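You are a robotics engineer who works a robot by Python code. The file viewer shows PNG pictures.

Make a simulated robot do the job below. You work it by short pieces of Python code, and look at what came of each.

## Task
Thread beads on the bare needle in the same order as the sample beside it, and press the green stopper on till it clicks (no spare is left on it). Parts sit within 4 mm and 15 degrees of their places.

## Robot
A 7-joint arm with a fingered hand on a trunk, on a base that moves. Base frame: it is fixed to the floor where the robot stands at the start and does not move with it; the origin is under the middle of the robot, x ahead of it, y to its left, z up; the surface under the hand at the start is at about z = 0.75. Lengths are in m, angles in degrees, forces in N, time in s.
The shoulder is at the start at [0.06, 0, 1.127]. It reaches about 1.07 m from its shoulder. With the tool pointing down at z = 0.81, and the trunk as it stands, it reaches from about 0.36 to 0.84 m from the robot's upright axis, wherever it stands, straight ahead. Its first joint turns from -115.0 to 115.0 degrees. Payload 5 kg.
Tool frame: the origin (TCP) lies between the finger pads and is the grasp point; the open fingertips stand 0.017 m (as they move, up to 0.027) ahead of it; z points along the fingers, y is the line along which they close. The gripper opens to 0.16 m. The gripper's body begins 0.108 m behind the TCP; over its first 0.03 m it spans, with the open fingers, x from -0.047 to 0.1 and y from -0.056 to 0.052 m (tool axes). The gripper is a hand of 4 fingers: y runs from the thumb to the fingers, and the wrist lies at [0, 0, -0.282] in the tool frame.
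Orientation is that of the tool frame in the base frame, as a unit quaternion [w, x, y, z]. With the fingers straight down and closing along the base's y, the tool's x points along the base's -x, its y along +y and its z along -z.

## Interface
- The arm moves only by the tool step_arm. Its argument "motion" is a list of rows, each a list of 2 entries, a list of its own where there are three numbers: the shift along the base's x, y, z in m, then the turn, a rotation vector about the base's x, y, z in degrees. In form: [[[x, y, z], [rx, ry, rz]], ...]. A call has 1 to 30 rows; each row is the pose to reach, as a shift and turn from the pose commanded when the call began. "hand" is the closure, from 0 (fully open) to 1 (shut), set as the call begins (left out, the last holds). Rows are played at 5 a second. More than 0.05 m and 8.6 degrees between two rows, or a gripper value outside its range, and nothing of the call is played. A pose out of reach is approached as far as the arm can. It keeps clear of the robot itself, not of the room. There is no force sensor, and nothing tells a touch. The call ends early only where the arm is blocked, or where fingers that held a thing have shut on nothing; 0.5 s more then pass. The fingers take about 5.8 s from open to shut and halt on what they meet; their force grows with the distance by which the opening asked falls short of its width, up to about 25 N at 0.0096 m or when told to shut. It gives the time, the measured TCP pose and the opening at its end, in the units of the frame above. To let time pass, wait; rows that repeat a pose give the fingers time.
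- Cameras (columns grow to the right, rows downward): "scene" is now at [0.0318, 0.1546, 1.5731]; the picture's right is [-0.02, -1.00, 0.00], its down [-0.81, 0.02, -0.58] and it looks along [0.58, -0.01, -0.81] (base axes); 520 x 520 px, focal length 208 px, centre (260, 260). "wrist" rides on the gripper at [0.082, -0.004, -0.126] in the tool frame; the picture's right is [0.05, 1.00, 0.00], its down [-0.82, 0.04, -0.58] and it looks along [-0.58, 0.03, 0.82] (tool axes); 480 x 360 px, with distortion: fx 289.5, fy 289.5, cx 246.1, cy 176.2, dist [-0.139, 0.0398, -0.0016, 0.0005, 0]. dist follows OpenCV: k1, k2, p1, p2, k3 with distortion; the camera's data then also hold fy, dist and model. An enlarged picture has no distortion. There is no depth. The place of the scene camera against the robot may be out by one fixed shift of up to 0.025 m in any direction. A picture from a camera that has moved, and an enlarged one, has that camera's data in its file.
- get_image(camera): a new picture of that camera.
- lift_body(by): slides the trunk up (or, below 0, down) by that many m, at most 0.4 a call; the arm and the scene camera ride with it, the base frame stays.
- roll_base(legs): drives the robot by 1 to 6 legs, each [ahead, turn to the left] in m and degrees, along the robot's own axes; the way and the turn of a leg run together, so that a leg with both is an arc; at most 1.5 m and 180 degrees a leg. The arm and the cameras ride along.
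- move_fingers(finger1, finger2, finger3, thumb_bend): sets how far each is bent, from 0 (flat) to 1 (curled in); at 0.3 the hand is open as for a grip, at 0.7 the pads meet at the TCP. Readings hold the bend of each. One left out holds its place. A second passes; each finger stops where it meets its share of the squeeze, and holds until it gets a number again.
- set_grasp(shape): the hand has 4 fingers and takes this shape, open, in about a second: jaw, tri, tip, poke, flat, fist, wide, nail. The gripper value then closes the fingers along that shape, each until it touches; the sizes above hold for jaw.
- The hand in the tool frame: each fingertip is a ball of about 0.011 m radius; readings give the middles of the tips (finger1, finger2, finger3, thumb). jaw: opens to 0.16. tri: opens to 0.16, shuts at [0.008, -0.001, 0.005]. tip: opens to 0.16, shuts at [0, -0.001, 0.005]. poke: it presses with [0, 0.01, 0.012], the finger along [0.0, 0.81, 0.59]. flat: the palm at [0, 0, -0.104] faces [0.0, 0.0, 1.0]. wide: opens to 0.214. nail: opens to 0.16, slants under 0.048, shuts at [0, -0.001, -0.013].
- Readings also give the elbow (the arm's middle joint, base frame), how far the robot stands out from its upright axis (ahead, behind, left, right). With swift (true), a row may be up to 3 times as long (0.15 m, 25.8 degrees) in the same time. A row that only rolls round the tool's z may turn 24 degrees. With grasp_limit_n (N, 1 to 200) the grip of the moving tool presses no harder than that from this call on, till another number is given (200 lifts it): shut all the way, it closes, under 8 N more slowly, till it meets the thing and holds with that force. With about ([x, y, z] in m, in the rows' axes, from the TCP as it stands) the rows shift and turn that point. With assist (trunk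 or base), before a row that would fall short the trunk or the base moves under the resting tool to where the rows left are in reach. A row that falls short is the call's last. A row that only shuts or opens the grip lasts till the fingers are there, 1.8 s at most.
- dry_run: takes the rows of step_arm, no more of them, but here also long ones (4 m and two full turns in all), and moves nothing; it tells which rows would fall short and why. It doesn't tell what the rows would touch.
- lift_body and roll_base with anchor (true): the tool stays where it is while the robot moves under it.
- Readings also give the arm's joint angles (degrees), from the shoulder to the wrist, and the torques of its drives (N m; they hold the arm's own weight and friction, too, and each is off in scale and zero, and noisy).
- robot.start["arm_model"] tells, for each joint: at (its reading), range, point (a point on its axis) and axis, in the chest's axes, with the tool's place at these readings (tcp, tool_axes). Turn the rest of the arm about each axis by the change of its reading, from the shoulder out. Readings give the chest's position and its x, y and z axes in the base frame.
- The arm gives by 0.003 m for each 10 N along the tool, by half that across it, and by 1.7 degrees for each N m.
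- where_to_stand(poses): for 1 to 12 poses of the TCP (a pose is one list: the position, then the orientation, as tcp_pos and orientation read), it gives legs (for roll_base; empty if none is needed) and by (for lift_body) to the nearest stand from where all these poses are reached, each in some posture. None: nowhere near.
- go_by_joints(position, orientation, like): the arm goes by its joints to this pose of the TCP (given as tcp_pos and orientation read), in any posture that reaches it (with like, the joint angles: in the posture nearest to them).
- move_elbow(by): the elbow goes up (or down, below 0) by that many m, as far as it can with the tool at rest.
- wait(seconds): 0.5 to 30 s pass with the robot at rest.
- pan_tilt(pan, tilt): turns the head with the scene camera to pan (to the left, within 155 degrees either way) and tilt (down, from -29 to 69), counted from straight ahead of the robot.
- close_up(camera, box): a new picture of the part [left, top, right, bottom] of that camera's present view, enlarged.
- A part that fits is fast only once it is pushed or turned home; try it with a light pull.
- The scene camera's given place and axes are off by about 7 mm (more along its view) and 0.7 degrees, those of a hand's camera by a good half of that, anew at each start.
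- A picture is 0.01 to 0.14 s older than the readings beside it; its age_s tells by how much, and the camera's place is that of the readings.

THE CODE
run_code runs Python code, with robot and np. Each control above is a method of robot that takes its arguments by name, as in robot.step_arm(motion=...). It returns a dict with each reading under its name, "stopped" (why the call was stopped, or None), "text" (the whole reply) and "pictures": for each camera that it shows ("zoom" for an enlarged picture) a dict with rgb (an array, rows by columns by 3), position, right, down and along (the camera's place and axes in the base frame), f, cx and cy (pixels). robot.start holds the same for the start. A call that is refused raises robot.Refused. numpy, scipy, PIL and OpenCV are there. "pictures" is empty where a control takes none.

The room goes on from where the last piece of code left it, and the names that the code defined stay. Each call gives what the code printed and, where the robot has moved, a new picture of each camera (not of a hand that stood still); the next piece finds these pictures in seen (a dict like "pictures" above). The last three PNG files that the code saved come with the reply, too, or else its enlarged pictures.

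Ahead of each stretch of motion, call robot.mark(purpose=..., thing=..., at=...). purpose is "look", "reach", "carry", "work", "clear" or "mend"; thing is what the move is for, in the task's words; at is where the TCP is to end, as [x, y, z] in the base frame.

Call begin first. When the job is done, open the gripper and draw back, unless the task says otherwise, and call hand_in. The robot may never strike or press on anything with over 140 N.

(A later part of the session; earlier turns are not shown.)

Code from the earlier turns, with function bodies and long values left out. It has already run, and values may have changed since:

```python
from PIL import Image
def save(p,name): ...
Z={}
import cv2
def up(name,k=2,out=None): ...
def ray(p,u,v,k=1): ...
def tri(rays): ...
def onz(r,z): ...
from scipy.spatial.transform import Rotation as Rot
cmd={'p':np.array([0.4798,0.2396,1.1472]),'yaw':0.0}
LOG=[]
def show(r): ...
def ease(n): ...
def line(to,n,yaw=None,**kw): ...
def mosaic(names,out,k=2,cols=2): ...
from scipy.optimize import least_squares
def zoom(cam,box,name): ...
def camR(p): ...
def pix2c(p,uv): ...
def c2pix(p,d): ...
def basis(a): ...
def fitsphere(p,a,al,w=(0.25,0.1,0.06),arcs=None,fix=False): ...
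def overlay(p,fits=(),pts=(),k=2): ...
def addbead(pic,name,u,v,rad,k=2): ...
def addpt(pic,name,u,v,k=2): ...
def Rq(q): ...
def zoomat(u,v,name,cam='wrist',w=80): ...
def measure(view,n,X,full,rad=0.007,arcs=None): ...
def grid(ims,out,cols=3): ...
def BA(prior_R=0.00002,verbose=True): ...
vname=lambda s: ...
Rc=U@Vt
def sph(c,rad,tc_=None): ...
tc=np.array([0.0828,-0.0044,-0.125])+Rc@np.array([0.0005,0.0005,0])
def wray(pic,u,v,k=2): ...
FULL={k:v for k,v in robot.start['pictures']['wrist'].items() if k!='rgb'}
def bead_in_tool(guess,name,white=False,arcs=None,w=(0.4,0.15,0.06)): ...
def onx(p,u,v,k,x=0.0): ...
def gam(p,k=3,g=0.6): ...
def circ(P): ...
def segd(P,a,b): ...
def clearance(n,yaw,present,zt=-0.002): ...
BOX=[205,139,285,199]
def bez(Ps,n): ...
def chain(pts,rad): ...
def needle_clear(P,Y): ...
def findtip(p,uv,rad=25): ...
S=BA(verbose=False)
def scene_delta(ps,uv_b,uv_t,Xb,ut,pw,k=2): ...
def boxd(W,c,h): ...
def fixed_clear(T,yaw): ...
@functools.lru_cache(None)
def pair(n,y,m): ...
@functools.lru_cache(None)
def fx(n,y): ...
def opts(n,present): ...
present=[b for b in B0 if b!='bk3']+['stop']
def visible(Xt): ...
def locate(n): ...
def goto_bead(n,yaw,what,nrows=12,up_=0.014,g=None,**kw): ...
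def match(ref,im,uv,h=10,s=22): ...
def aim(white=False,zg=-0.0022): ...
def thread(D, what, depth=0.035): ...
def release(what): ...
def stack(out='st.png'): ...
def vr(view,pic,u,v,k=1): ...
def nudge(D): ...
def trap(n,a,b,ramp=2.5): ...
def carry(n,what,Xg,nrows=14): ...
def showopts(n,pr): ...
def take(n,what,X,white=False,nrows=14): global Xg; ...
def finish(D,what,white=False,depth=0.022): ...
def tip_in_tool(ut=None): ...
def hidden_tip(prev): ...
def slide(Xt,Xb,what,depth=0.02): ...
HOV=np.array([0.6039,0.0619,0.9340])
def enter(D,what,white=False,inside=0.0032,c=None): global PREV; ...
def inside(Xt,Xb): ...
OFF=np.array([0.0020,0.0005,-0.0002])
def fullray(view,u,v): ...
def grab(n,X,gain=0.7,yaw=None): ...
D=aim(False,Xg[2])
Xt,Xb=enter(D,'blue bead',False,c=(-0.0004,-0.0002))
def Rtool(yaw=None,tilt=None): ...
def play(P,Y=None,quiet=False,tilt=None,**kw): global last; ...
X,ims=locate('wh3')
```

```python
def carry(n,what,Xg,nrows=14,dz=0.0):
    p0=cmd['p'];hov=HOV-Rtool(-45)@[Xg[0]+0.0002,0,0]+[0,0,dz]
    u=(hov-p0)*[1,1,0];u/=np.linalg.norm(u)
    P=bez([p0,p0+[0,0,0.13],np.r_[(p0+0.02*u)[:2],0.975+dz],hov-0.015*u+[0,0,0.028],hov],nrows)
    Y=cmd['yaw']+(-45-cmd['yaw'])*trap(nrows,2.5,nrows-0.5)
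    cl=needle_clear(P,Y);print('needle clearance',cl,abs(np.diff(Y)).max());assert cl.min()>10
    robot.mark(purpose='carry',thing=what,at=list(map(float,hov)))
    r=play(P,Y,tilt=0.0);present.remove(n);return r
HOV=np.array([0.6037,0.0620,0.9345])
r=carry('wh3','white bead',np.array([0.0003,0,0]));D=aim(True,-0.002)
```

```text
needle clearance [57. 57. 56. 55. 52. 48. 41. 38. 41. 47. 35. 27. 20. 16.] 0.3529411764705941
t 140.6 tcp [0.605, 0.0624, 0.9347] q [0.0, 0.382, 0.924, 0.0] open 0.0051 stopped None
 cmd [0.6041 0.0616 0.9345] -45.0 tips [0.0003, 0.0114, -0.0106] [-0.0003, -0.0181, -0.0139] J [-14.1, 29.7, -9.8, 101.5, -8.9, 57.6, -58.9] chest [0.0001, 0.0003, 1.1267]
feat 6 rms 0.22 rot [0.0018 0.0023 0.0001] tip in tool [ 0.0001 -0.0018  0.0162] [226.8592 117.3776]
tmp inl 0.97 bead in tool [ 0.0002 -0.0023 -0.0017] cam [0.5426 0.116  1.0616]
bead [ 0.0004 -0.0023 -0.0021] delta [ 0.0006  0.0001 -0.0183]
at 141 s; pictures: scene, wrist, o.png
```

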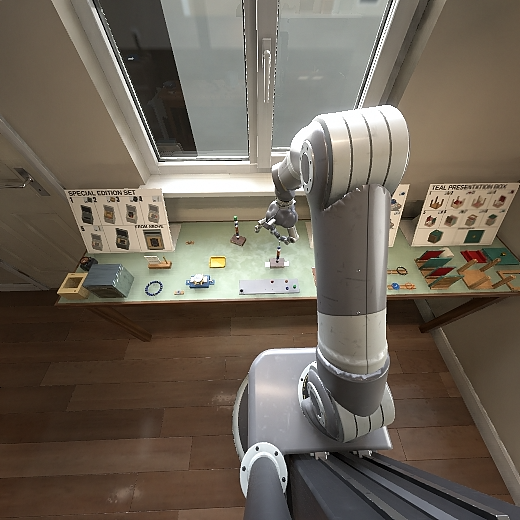

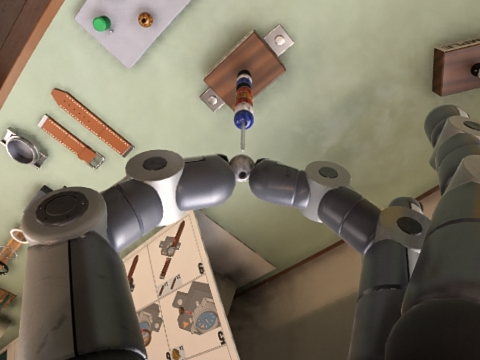

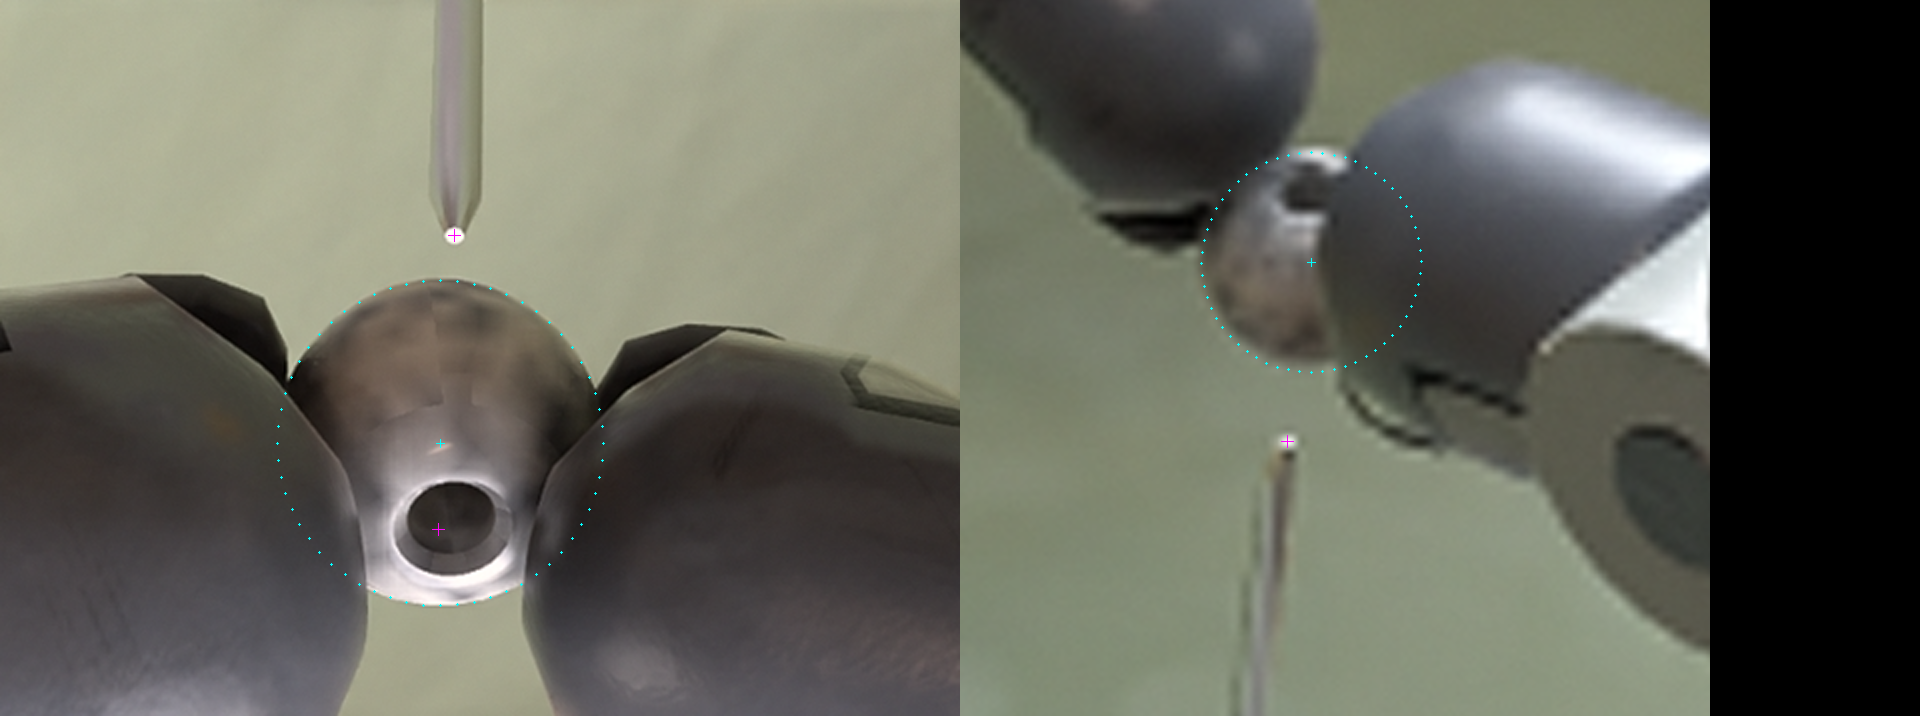

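```python
Xt,Xb=enter(D,'white bead',True,c=(0.0008,0.0007))
if inside(Xt,Xb-[0,0.0005,0]): slide(Xt,Xb,'white bead',0.018)
```

```text
feat 6 rms 0.22 rot [0.0018 0.0023 0.0001] tip in tool [ 0.0001 -0.0018  0.0162] [226.8741 117.3809]
t 141.3 tcp [0.605, 0.0638, 0.9204] q [0.0, 0.382, 0.924, 0.0] open 0.0051 stopped None
 cmd [0.6049 0.0623 0.9194] -45.0 tips [0.0003, 0.0114, -0.0106] [-0.0003, -0.0181, -0.0139] J [-14.0, 31.1, -9.4, 101.9, -8.0, 55.3, -58.3] chest [0.0003, 0.0002, 1.1267]
[1.6, -24.43, -0.68, -9.5, 0.4, 0.03, 0.38]
hidden: feat 6 rms 0.62 un 215.0 tip in tool [-0.0008 -0.0031  0.0005]
tmp inl 0.92 bead in tool [ 0.0001 -0.0024 -0.0021] cam [0.5418 0.1176 1.0446]
bead [ 0.0001 -0.0024 -0.002 ] tip-bead [-0.0009 -0.0007  0.0026]
t 142.4 tcp [0.6052, 0.0621, 0.8979] q [0.0, 0.382, 0.924, 0.0] open 0.0046 stopped None
 cmd [0.6049 0.0614 0.8988] -45.0 tips [-0.0007, 0.0114, -0.0121] [-0.0002, -0.0174, -0.0131] J [-13.6, 32.9, -9.0, 102.5, -6.9, 52.6, -57.8] chest [0.0005, 0.0002, 1.1267]
[1.84, -24.4, -0.81, -8.19, 0.41, 0.28, 0.35]
at 142 s; pictures: scene, wrist, o.png, p2.png
```

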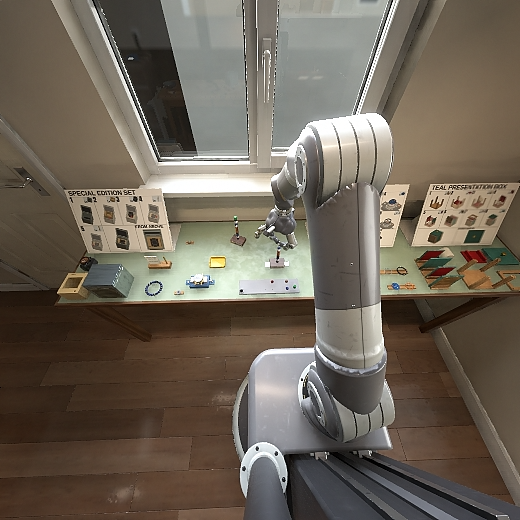

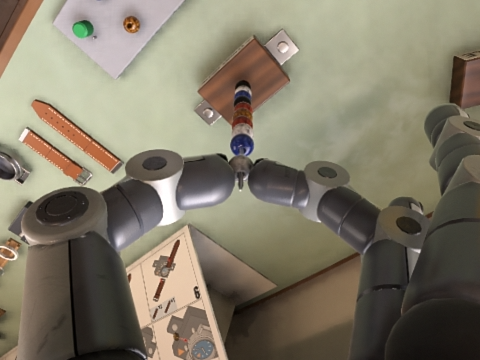

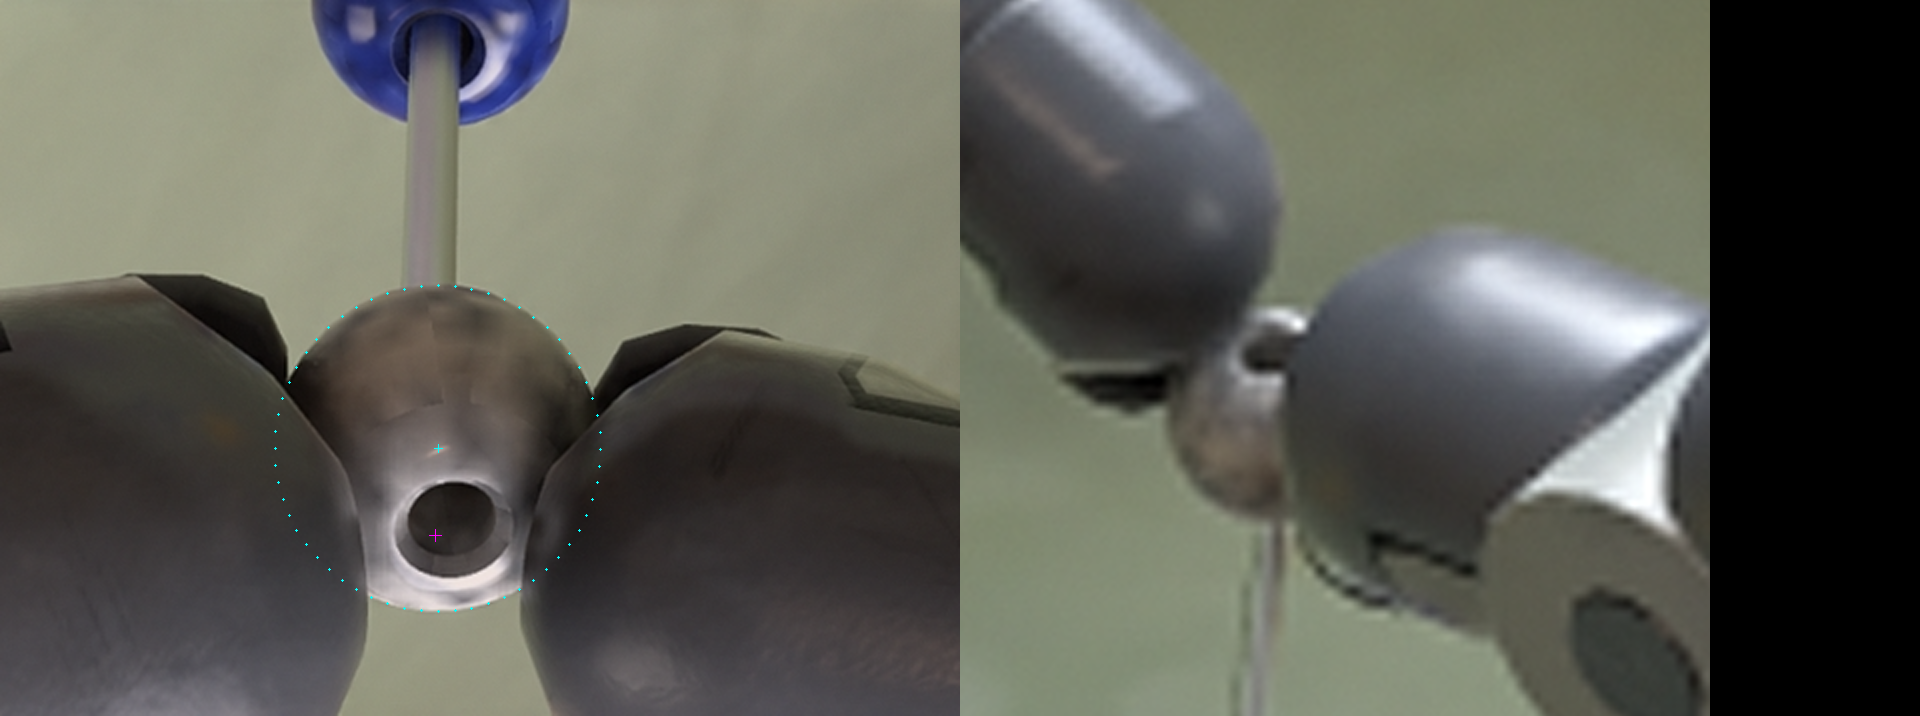

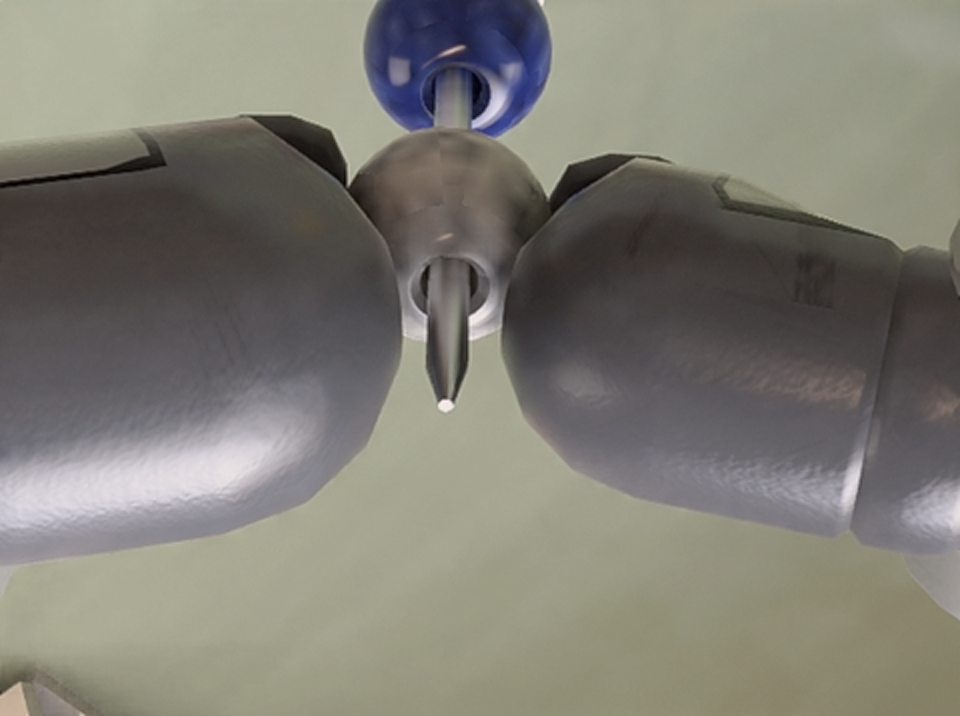

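```python
G=np.array([0,-0.0018,-0.002])
release('white bead')
r=goto_bead('bk1',-54,'black bead',nrows=13)
X,ims=locate('bk1');grid(ims,'p1.png',4)
```

```text
needle clearance [ -5.  -2.   9.  29.  54.  77.  91. 106. 116. 121. 123. 122. 121.] dyaw 1.4118676191864736
t 146.7 tcp [0.461, 0.228, 0.7766] q [0.0, 0.452, 0.892, 0.001] open 0.0201 stopped None
 cmd [0.4612 0.2277 0.7753] -54.0 tips [0.0002, 0.0211, -0.0119] [-0.0003, -0.023, -0.0147] J [-35.0, 38.6, -6.1, 118.6, 3.0, 26.8, -21.7] chest [0.0003, 0.0004, 1.1267]
locate bk1 ['bk1', 'red3', 'amb2'] pose err [-0.0001  0.0014  0.0009 -0.0011 -0.0004  0.0073] rms 0.6 X [-0.0012 -0.0026  0.0129]
at 147 s; pictures: scene, wrist, p1.png
```

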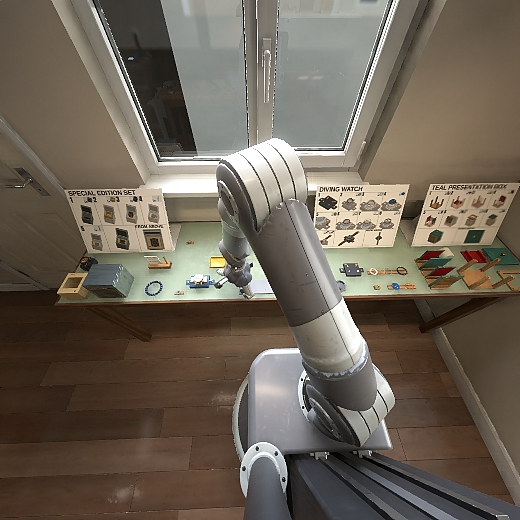

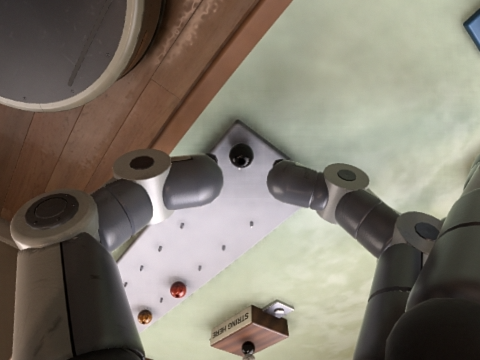

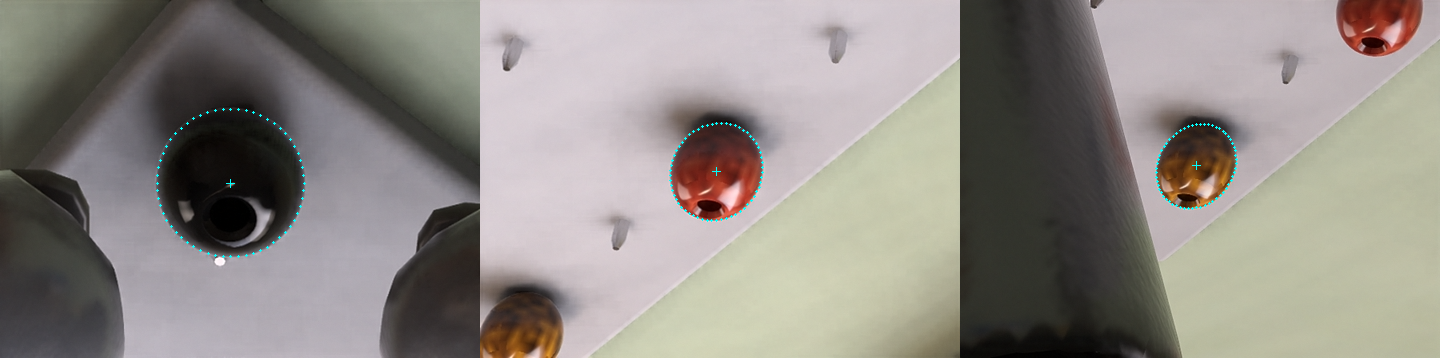

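```python
Xg=grab('bk1',X-[0,0,0.0002])
```

```text
locate bk1 ['bk1', 'red3', 'amb2'] pose err [ 0.001  -0.0003  0.0003 -0.0016 -0.0005  0.0066] rms 0.47 X [ 0.0017 -0.0019 -0.0024]
not closing [ 0.0017 -0.0019 -0.0024]
at 148 s; pictures: scene, wrist, o.png
```

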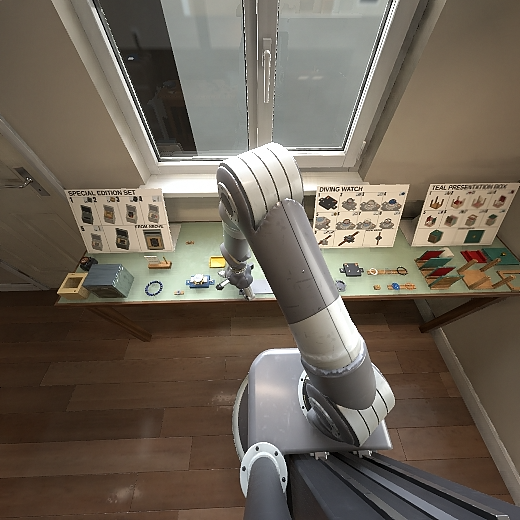

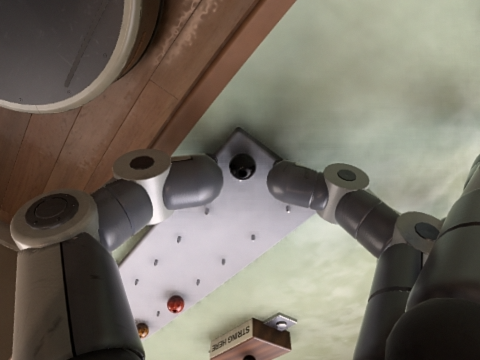

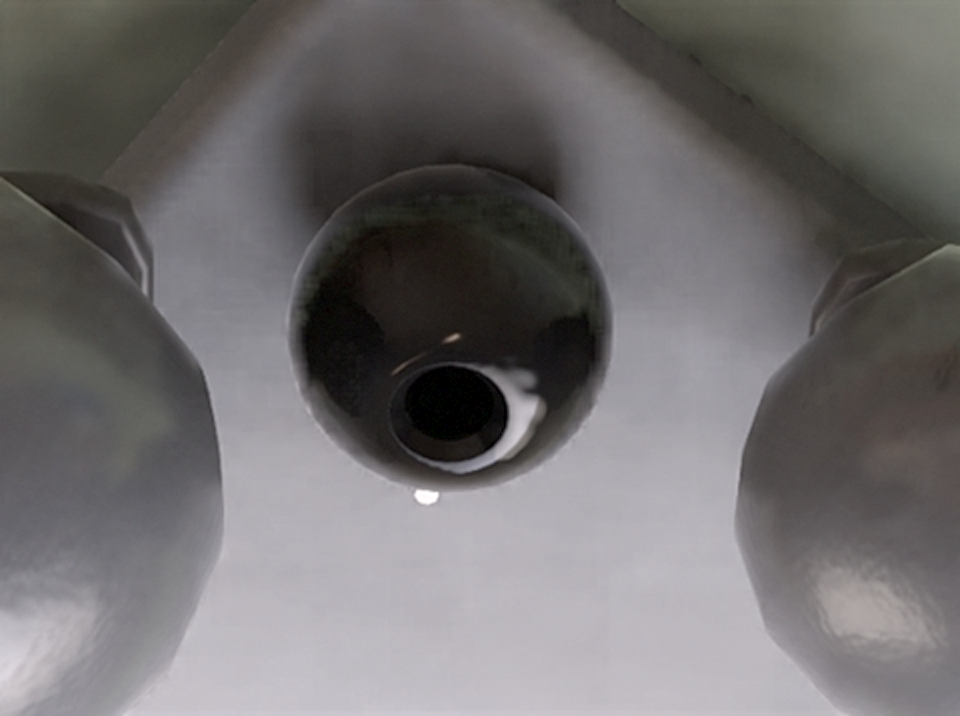

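```python
def trim(n,X,gain=0.8):
    r=play([cmd['p']+Rtool()@((X-G)*gain)],quiet=True)
    X2,ims=locate(n); i1=gam(zoom('wrist',BOX,'g0'),2,0.7)
    e=abs(X2-G)
    if e[0]>0.0011 or e[1]>0.0011 or e[2]>0.0012 or r['stopped']:
        print('not closing',X2); grid([i1],'o.png'); return None
    r=play([cmd['p']],hand=1.0,grasp_limit_n=5); print(r['fingertips'])
    i2=gam(zoom('wrist',BOX,'g1'),2,0.7); grid([i1,i2],'o.png'); return X2
Xg=trim('bk1',np.array([0.0017,-0.0019,-0.0024]))
```

```text
locate bk1 ['bk1', 'red3', 'amb2'] pose err [ 0.0006  0.      0.0002 -0.0025 -0.0004  0.0059] rms 0.75 X [-0.0002 -0.0017 -0.0022]
t 149.7 tcp [0.4606, 0.2279, 0.7626] q [0.0, 0.452, 0.892, 0.001] open 0.004 stopped None
 cmd [0.4603 0.2278 0.7609] -54.0 tips [-0.0003, 0.0113, -0.0109] [0.0001, -0.0172, -0.0135] J [-34.4, 40.5, -5.5, 118.3, 3.7, 24.8, -21.5] chest [0.0002, 0.0004, 1.1267]
[[0.0294, 0.113, -0.005], [-0.0003, 0.0113, -0.0109], [-0.0295, 0.1128, -0.0052], [0.0001, -0.0172, -0.0135]]
at 150 s; pictures: scene, wrist, o.png
```

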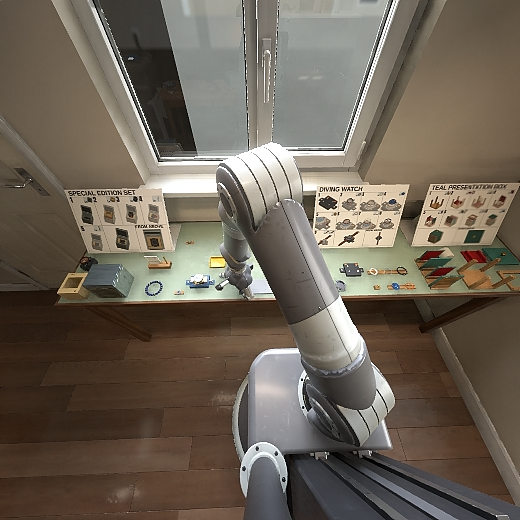

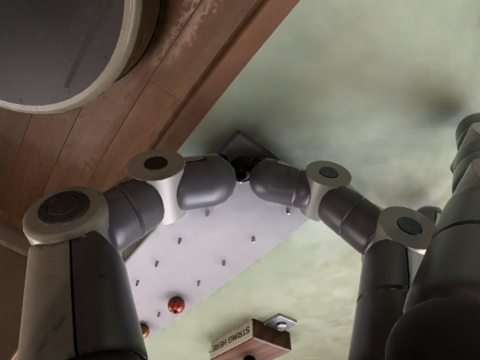

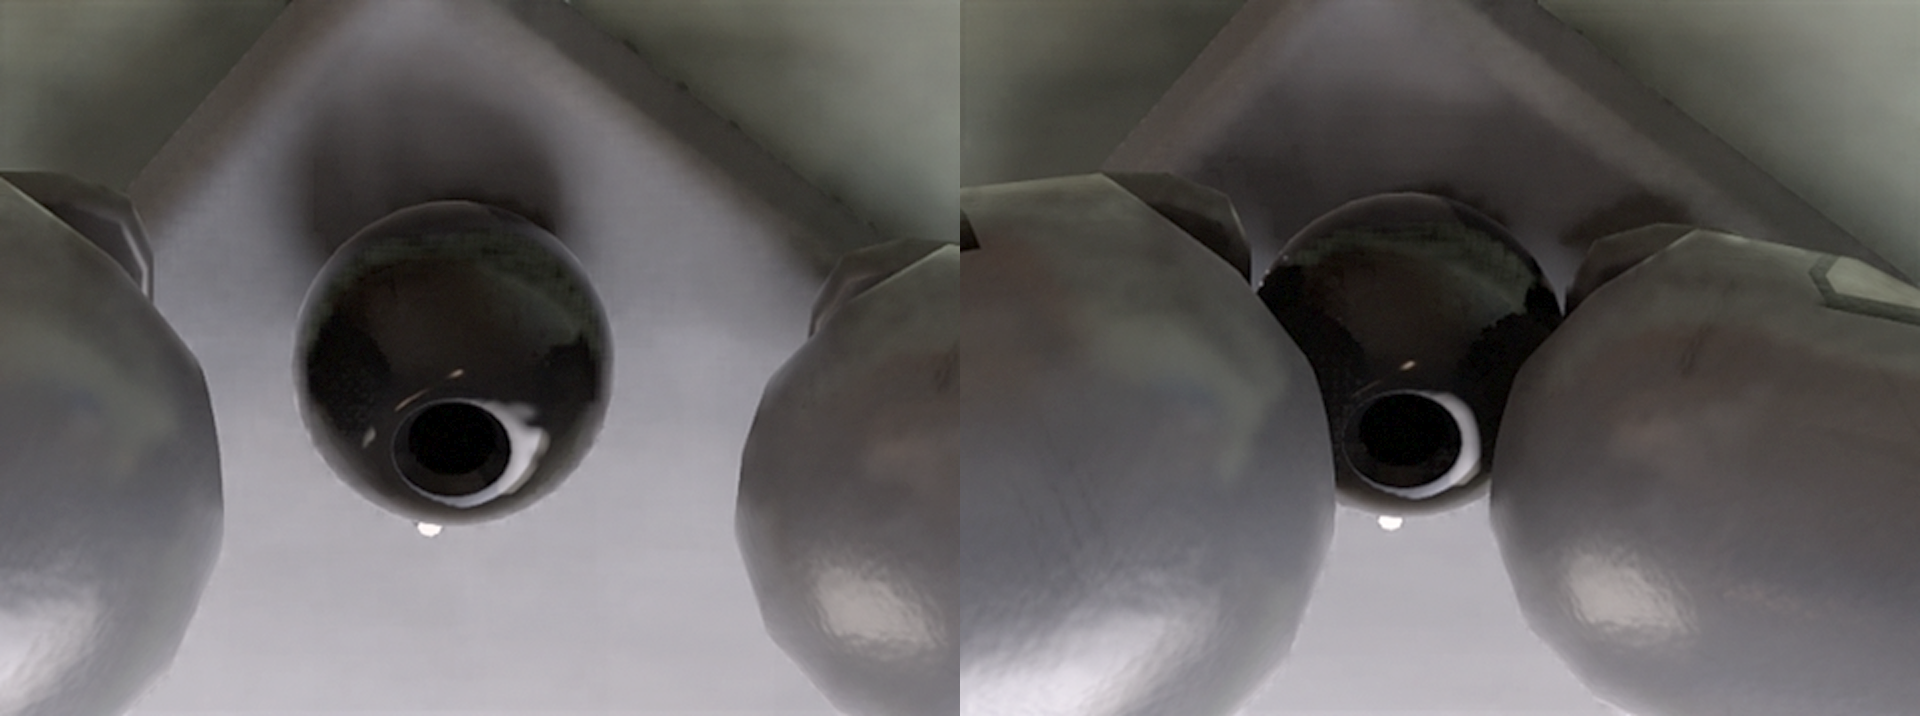

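```python
r=carry('bk1','black bead',np.array([0.0001,0,0]),15);D=aim(False,-0.002)
```

```text
needle clearance [120. 121. 123. 129. 137. 148. 154. 139. 111.  83.  59.  40.  27.  19.  16.] 0.9473684210526372
t 153.2 tcp [0.6043, 0.0604, 0.9349] q [0.001, 0.385, 0.923, 0.0] open 0.0038 stopped None
 cmd [0.6039 0.0618 0.9345] -45.0 tips [-0.0003, 0.0113, -0.0109] [0.0001, -0.0172, -0.0135] J [-15.2, 29.8, -11.1, 101.8, -8.0, 57.2, -59.2] chest [0.0004, 0.0003, 1.127]
feat 7 rms 0.25 rot [-0.0002  0.0003 -0.0048] tip in tool [ 0.0008 -0.0006  0.0152] [240.5601 116.81  ]
tmp inl 0.98 bead in tool [ 0.0001 -0.002  -0.002 ] cam [0.5423 0.1146 1.0577]
bead [ 0.0002 -0.002  -0.0022] delta [ 0.0007  0.0014 -0.0174]
at 153 s; pictures: scene, wrist, o.png
```

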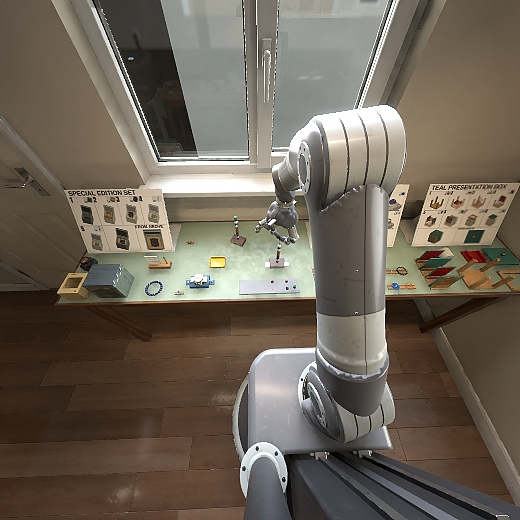

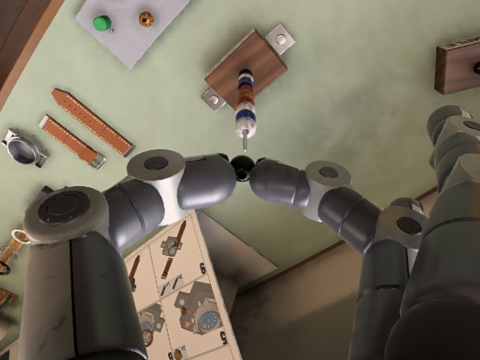

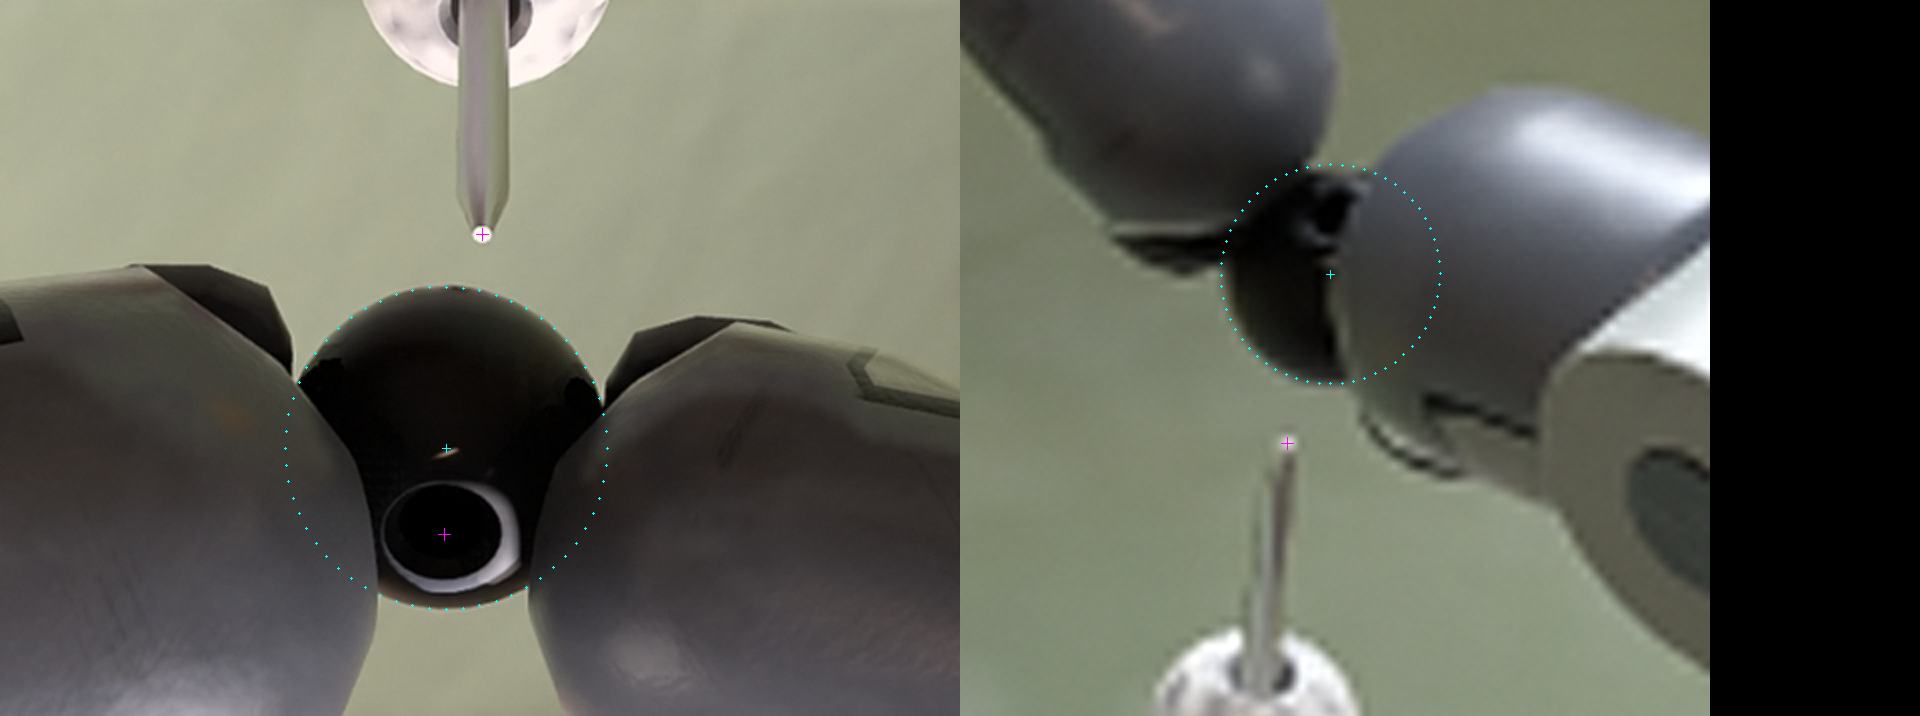

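```python
Xt,Xb=enter(D,'black bead',False,c=(0.0005,0.0009))
if inside(Xt,Xb): slide(Xt,Xb,'black bead',0.0125)
```

```text
feat 7 rms 0.25 rot [-0.0002  0.0003 -0.0048] tip in tool [ 0.0008 -0.0006  0.0152] [240.5583 116.8234]
t 154.0 tcp [0.6042, 0.0635, 0.9218] q [0.001, 0.381, 0.924, -0.001] open 0.0038 stopped None
 cmd [0.6044 0.0627 0.9202] -45.0 tips [-0.0003, 0.0113, -0.0109] [0.0001, -0.0172, -0.0135] J [-16.3, 31.2, -12.4, 101.8, -6.3, 55.7, -60.0] chest [0.0003, 0.0003, 1.1271]
[1.78, -24.67, -1.26, -9.26, 0.23, 0.0, 0.38]
hidden: feat 6 rms 0.47 un 213.0 tip in tool [ 0.0001 -0.0033  0.0026]
tmp inl 0.98 bead in tool [ 0.     -0.002  -0.0019] cam [0.5425 0.1171 1.0464]
bead [ 0.0004 -0.002  -0.0024] tip-bead [-0.0003 -0.0012  0.005 ]
at 154 s; pictures: scene, wrist, o.png
```

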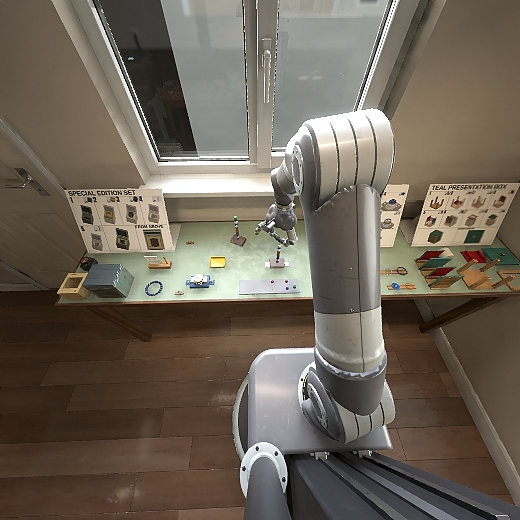

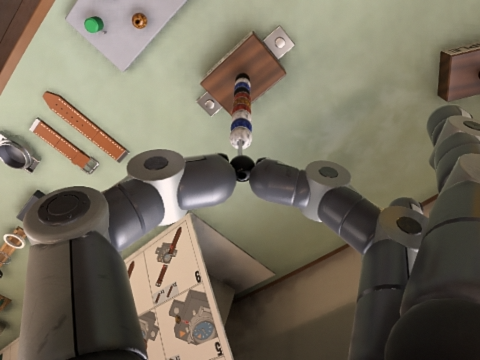

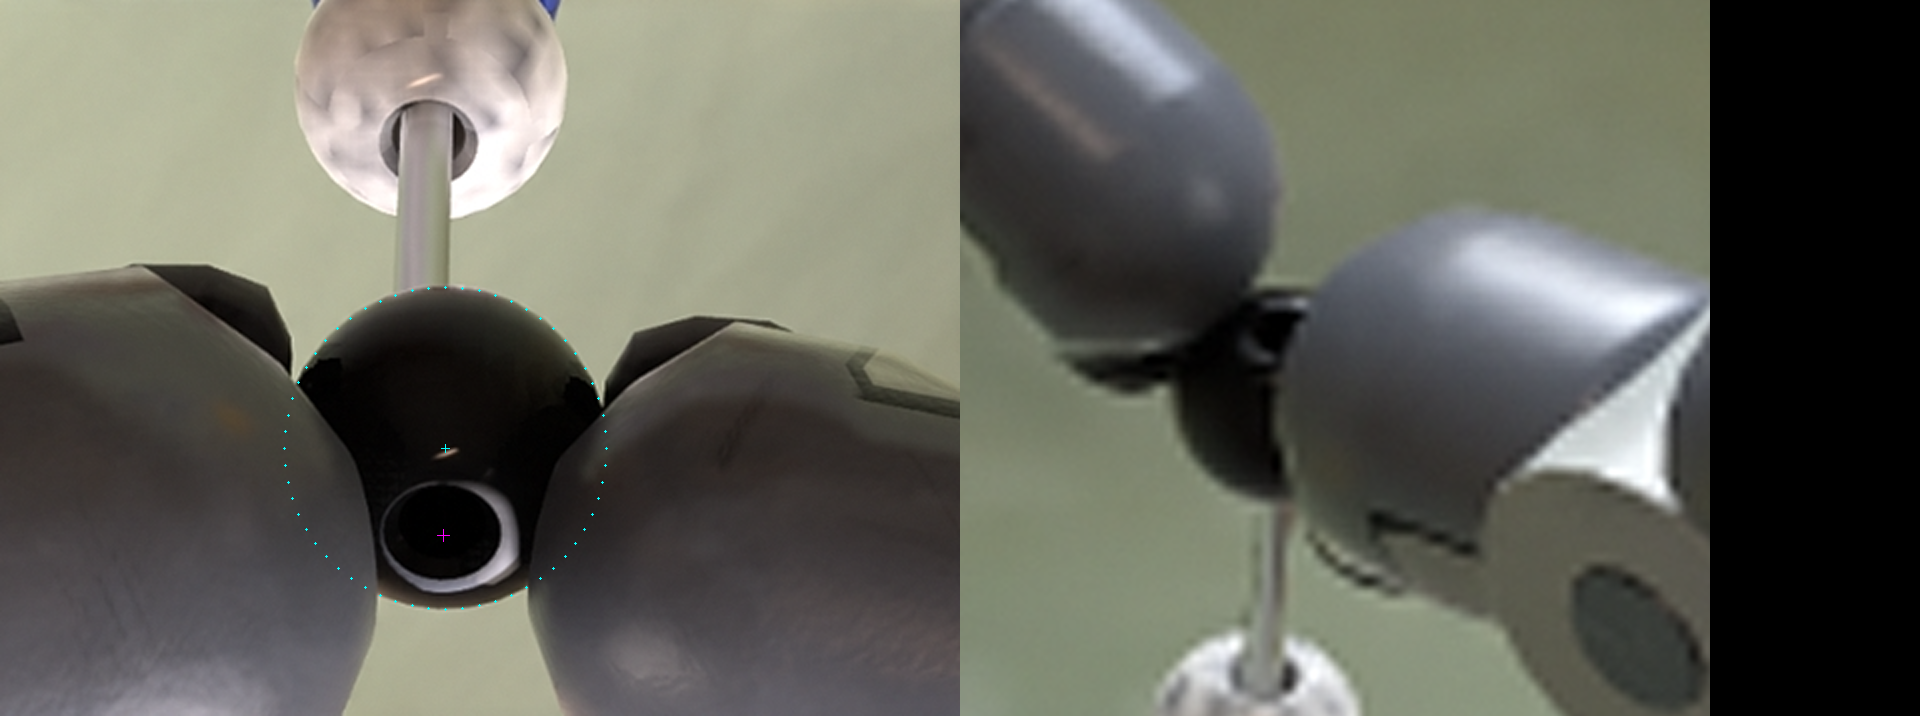

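```python
slide(Xt,Xb,'black bead',0.0125)
```

```text
t 155.1 tcp [0.6047, 0.0618, 0.9038] q [0.001, 0.381, 0.924, -0.001] open 0.0038 stopped None
 cmd [0.6039 0.0618 0.9027] -45.0 tips [-0.0003, 0.0113, -0.0109] [0.0001, -0.0172, -0.0135] J [-15.9, 32.7, -11.9, 102.5, -5.3, 53.3, -59.6] chest [0.0004, 0.0003, 1.1271]
[1.6, -25.05, -1.55, -9.37, 0.28, 0.05, 0.33]
at 155 s; pictures: scene, wrist, p2.png
```

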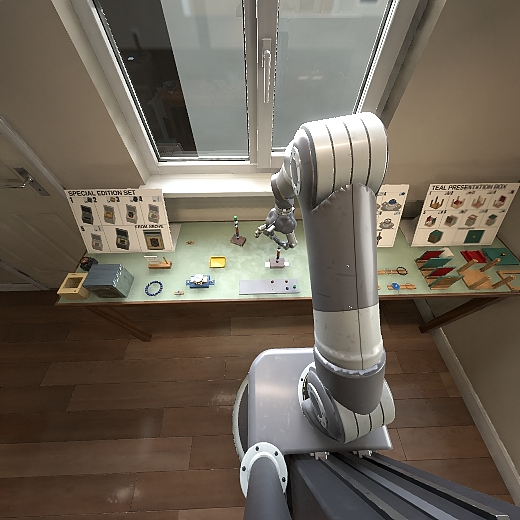

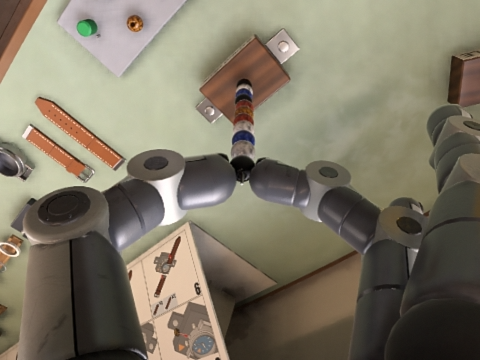

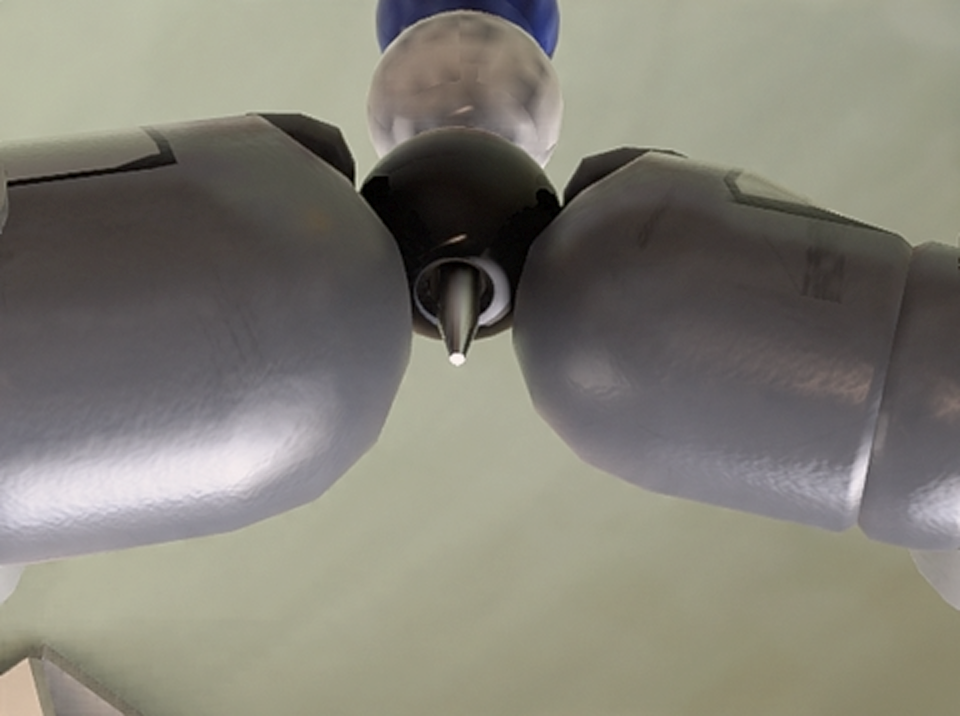

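```python
S2=BA(verbose=False);sh=S['blue3']-S2['blue3'];print(sh,S['amb2']-S2['amb2'],S['tip']-S2['tip'])
def cylpts(R,H,c,n=48):
    th=np.linspace(0,2*np.pi,n,endpoint=False)
    return [np.c_[r*np.cos(th),r*np.sin(th),0*th+z] for r,z in ((R,0),(R,H-c),(R-c,H))]
def greenmask(p):
    im=cv2.resize(p['rgb'],None,fx=2,fy=2,interpolation=cv2.INTER_CUBIC).astype(float)
    g=(im[...,1]-im[...,0])/(im[...,1]+im[...,0]+12);m=(g>0.2).astype(np.uint8)
    cs,_=cv2.findContours(m,cv2.RETR_EXTERNAL,cv2.CHAIN_APPROX_NONE);c=max(cs,key=len)[:,0,:].astype(float)
    c=c[(c[:,1]>3)&(c[:,0]>3)];return (c+.5)/2-.5
def hulldist(uv,q):
    h=cv2.convexHull(uv.astype(np.float32),returnPoints=False)[:,0];A=uv[h];B=np.roll(A,-1,0);N=np.c_[(B-A)[:,1],-(B-A)[:,0]];N/=np.linalg.norm(N,axis=1)[:,None]
    N*=np.sign(((A-A.mean(0))*N).sum(1))[:,None];return (q@N.T-(A*N).sum(1)).max(1)
VS=[('h','h_stop'),('d','d_stop'),('w','w2')];CT={k:greenmask(Z[k])[::4] for v,k in VS}
def F(x):
    P=np.vstack(cylpts(x[3],x[4],x[5]))+x[:3];res=[]
    for v,k in VS: c,R,_=S2['cam'][v];res.append(hulldist(c2pix(Z[k],(P-c)@R),CT[k])-x[6]*1000)
    return np.concatenate(res)
o=least_squares(F,[0.47,-0.008,0.757,0.0065,0.015,0.0015,0],x_scale=0.001,loss='soft_l1',diff_step=None);x=o.x;print(np.round(x,5),o.fun.std(),'tray',S2['zb']-0.00635)
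ims=[]
for v,k in VS:
    c,R,_=S2['cam'][v];im=gam(Z[k],2,0.9)
    for q in c2pix(Z[k],(np.vstack(cylpts(*x[3:6]))+x[:3]-c)@R): cv2.circle(im,(int(q[0]*2+1),int(q[1]*2+1)),1,(255,0,255),-1)
    ims.append(im)
grid(ims[:2],'p1.png');STP=x.copy();zoom('wrist',BOX,'tmp')
```

```text
[-0.0001  0.0003  0.    ] [-0.0001  0.0004  0.    ] [-0.0002  0.0004  0.0001]
[ 0.4705 -0.0083  0.7573  0.0066  0.0138  0.0014 -0.0014] 0.37997702135026934 tray 0.7570792190051865
at 155 s; pictures: p1.png
```

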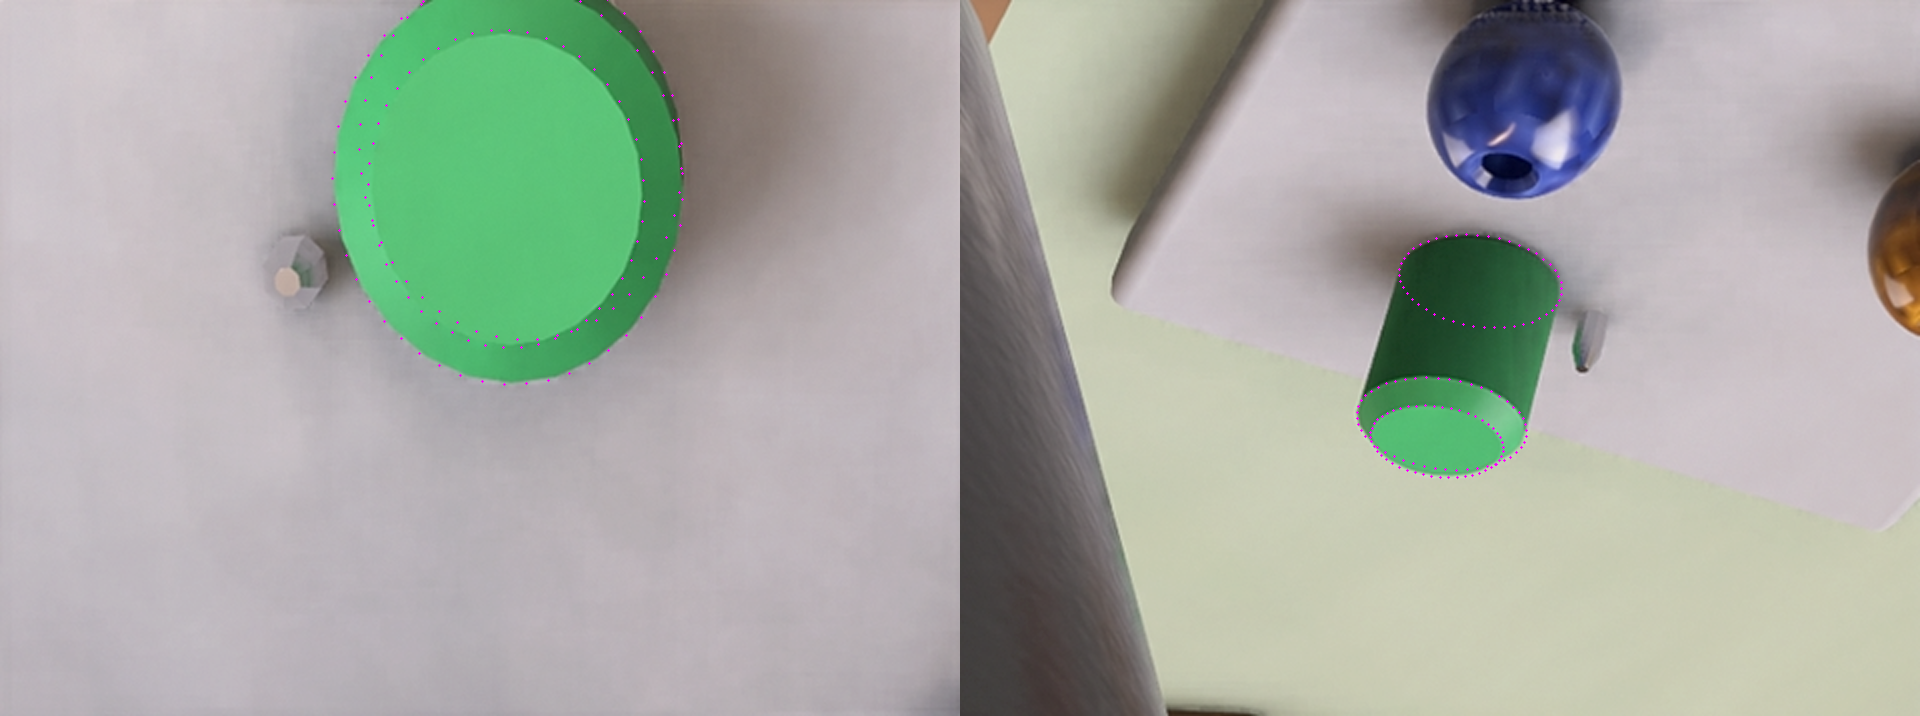

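```python
S['stop']=np.array([0.4704,-0.0080,0.7711])
GS=np.array([0,-0.0014,-0.0043])   # where the middle of the stopper's top is to be, tool frame
release('black bead')
Image.fromarray(gam(zoom('wrist',[185,109,305,199],'tmp2'),2,0.8)).save('p2.png')
yaw=-20;nrows=14
tg=S['stop']-Rtool(yaw)@GS+OFF;h=tg+[0,0,0.014];p0=cmd['p']
P=bez([p0,p0+Rtool()@[0.085,0,0]+[0,0,0.008],np.r_[h[:2],0.87],h],nrows);Y=-45+(yaw+45)*trap(nrows,2,10)
cl=needle_clear(P,Y);print(cl)
assert cl[4:].min()>15 and cl.min()>-6
robot.mark(purpose='reach',thing='green stopper',at=list(map(float,tg)))
r=play(P,Y)
CY=np.vstack(cylpts(0.0065,0.014,0.0015))*[1,1,-1]+[0,0,0.014]
def fit_stop(guess,zsd=0.001,tilt=False,box=None,name='tmp'):
    u,v=c2pix(FULL,Rc.T@(np.array(guess)+[0,0,0.007]-tc));p=zoomat(u,v,name) if box is None else zoom('wrist',box,name)
    q=greenmask(p)[::3]
    def pts(x): return (CY@Rot.from_rotvec([x[3],x[4],0]).as_matrix().T+x[:3]-tc)@Rc
    def F(x): return np.r_[(hulldist(c2pix(p,pts(x)),q)+0.5)/2.0,(x[2]-guess[2])/zsd,x[3:5]/(0.2 if tilt else 0.004)]
    o=least_squares(F,np.r_[guess,0,0],x_scale=[.001,.001,.001,.05,.05],loss='soft_l1',f_scale=0.5);x=o.x
    im=gam(p,2,0.8)
    for w in c2pix(p,pts(x)): cv2.circle(im,(int(w[0]*2+1),int(w[1]*2+1)),1,(255,0,255),-1)
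    print('stopper top in tool',x[:3],'tilt',np.degrees(x[3:]),'rms px',round(o.fun[:-3].std()*2,2),'cam',p['position']);return x,im
x,im=fit_stop(GS+[0,0,0.014]);Image.fromarray(im).save('p1.png')
```

```text
[-4. -2.  6. 19. 31. 36. 33. 35. 43. 49. 53. 54. 55. 55.]
t 159.8 tcp [0.4697, -0.0061, 0.7793] q [-0.001, 0.173, 0.985, 0.001] open 0.0214 stopped None
 cmd [ 0.4729 -0.0062  0.7806] -20.0 tips [0.0, 0.021, -0.0127] [0.0007, -0.023, -0.013] J [-1.5, 34.6, -2.6, 127.4, -0.2, 21.0, -80.9] chest [0.0003, 0.0002, 1.1271]
stopper top in tool [-0.0026 -0.0003  0.0101] tilt [ 0.0481 -0.2487] rms px 0.34 cam [0.3918 0.0162 0.9052]
at 160 s; pictures: scene, wrist, p2.png, p1.png
```

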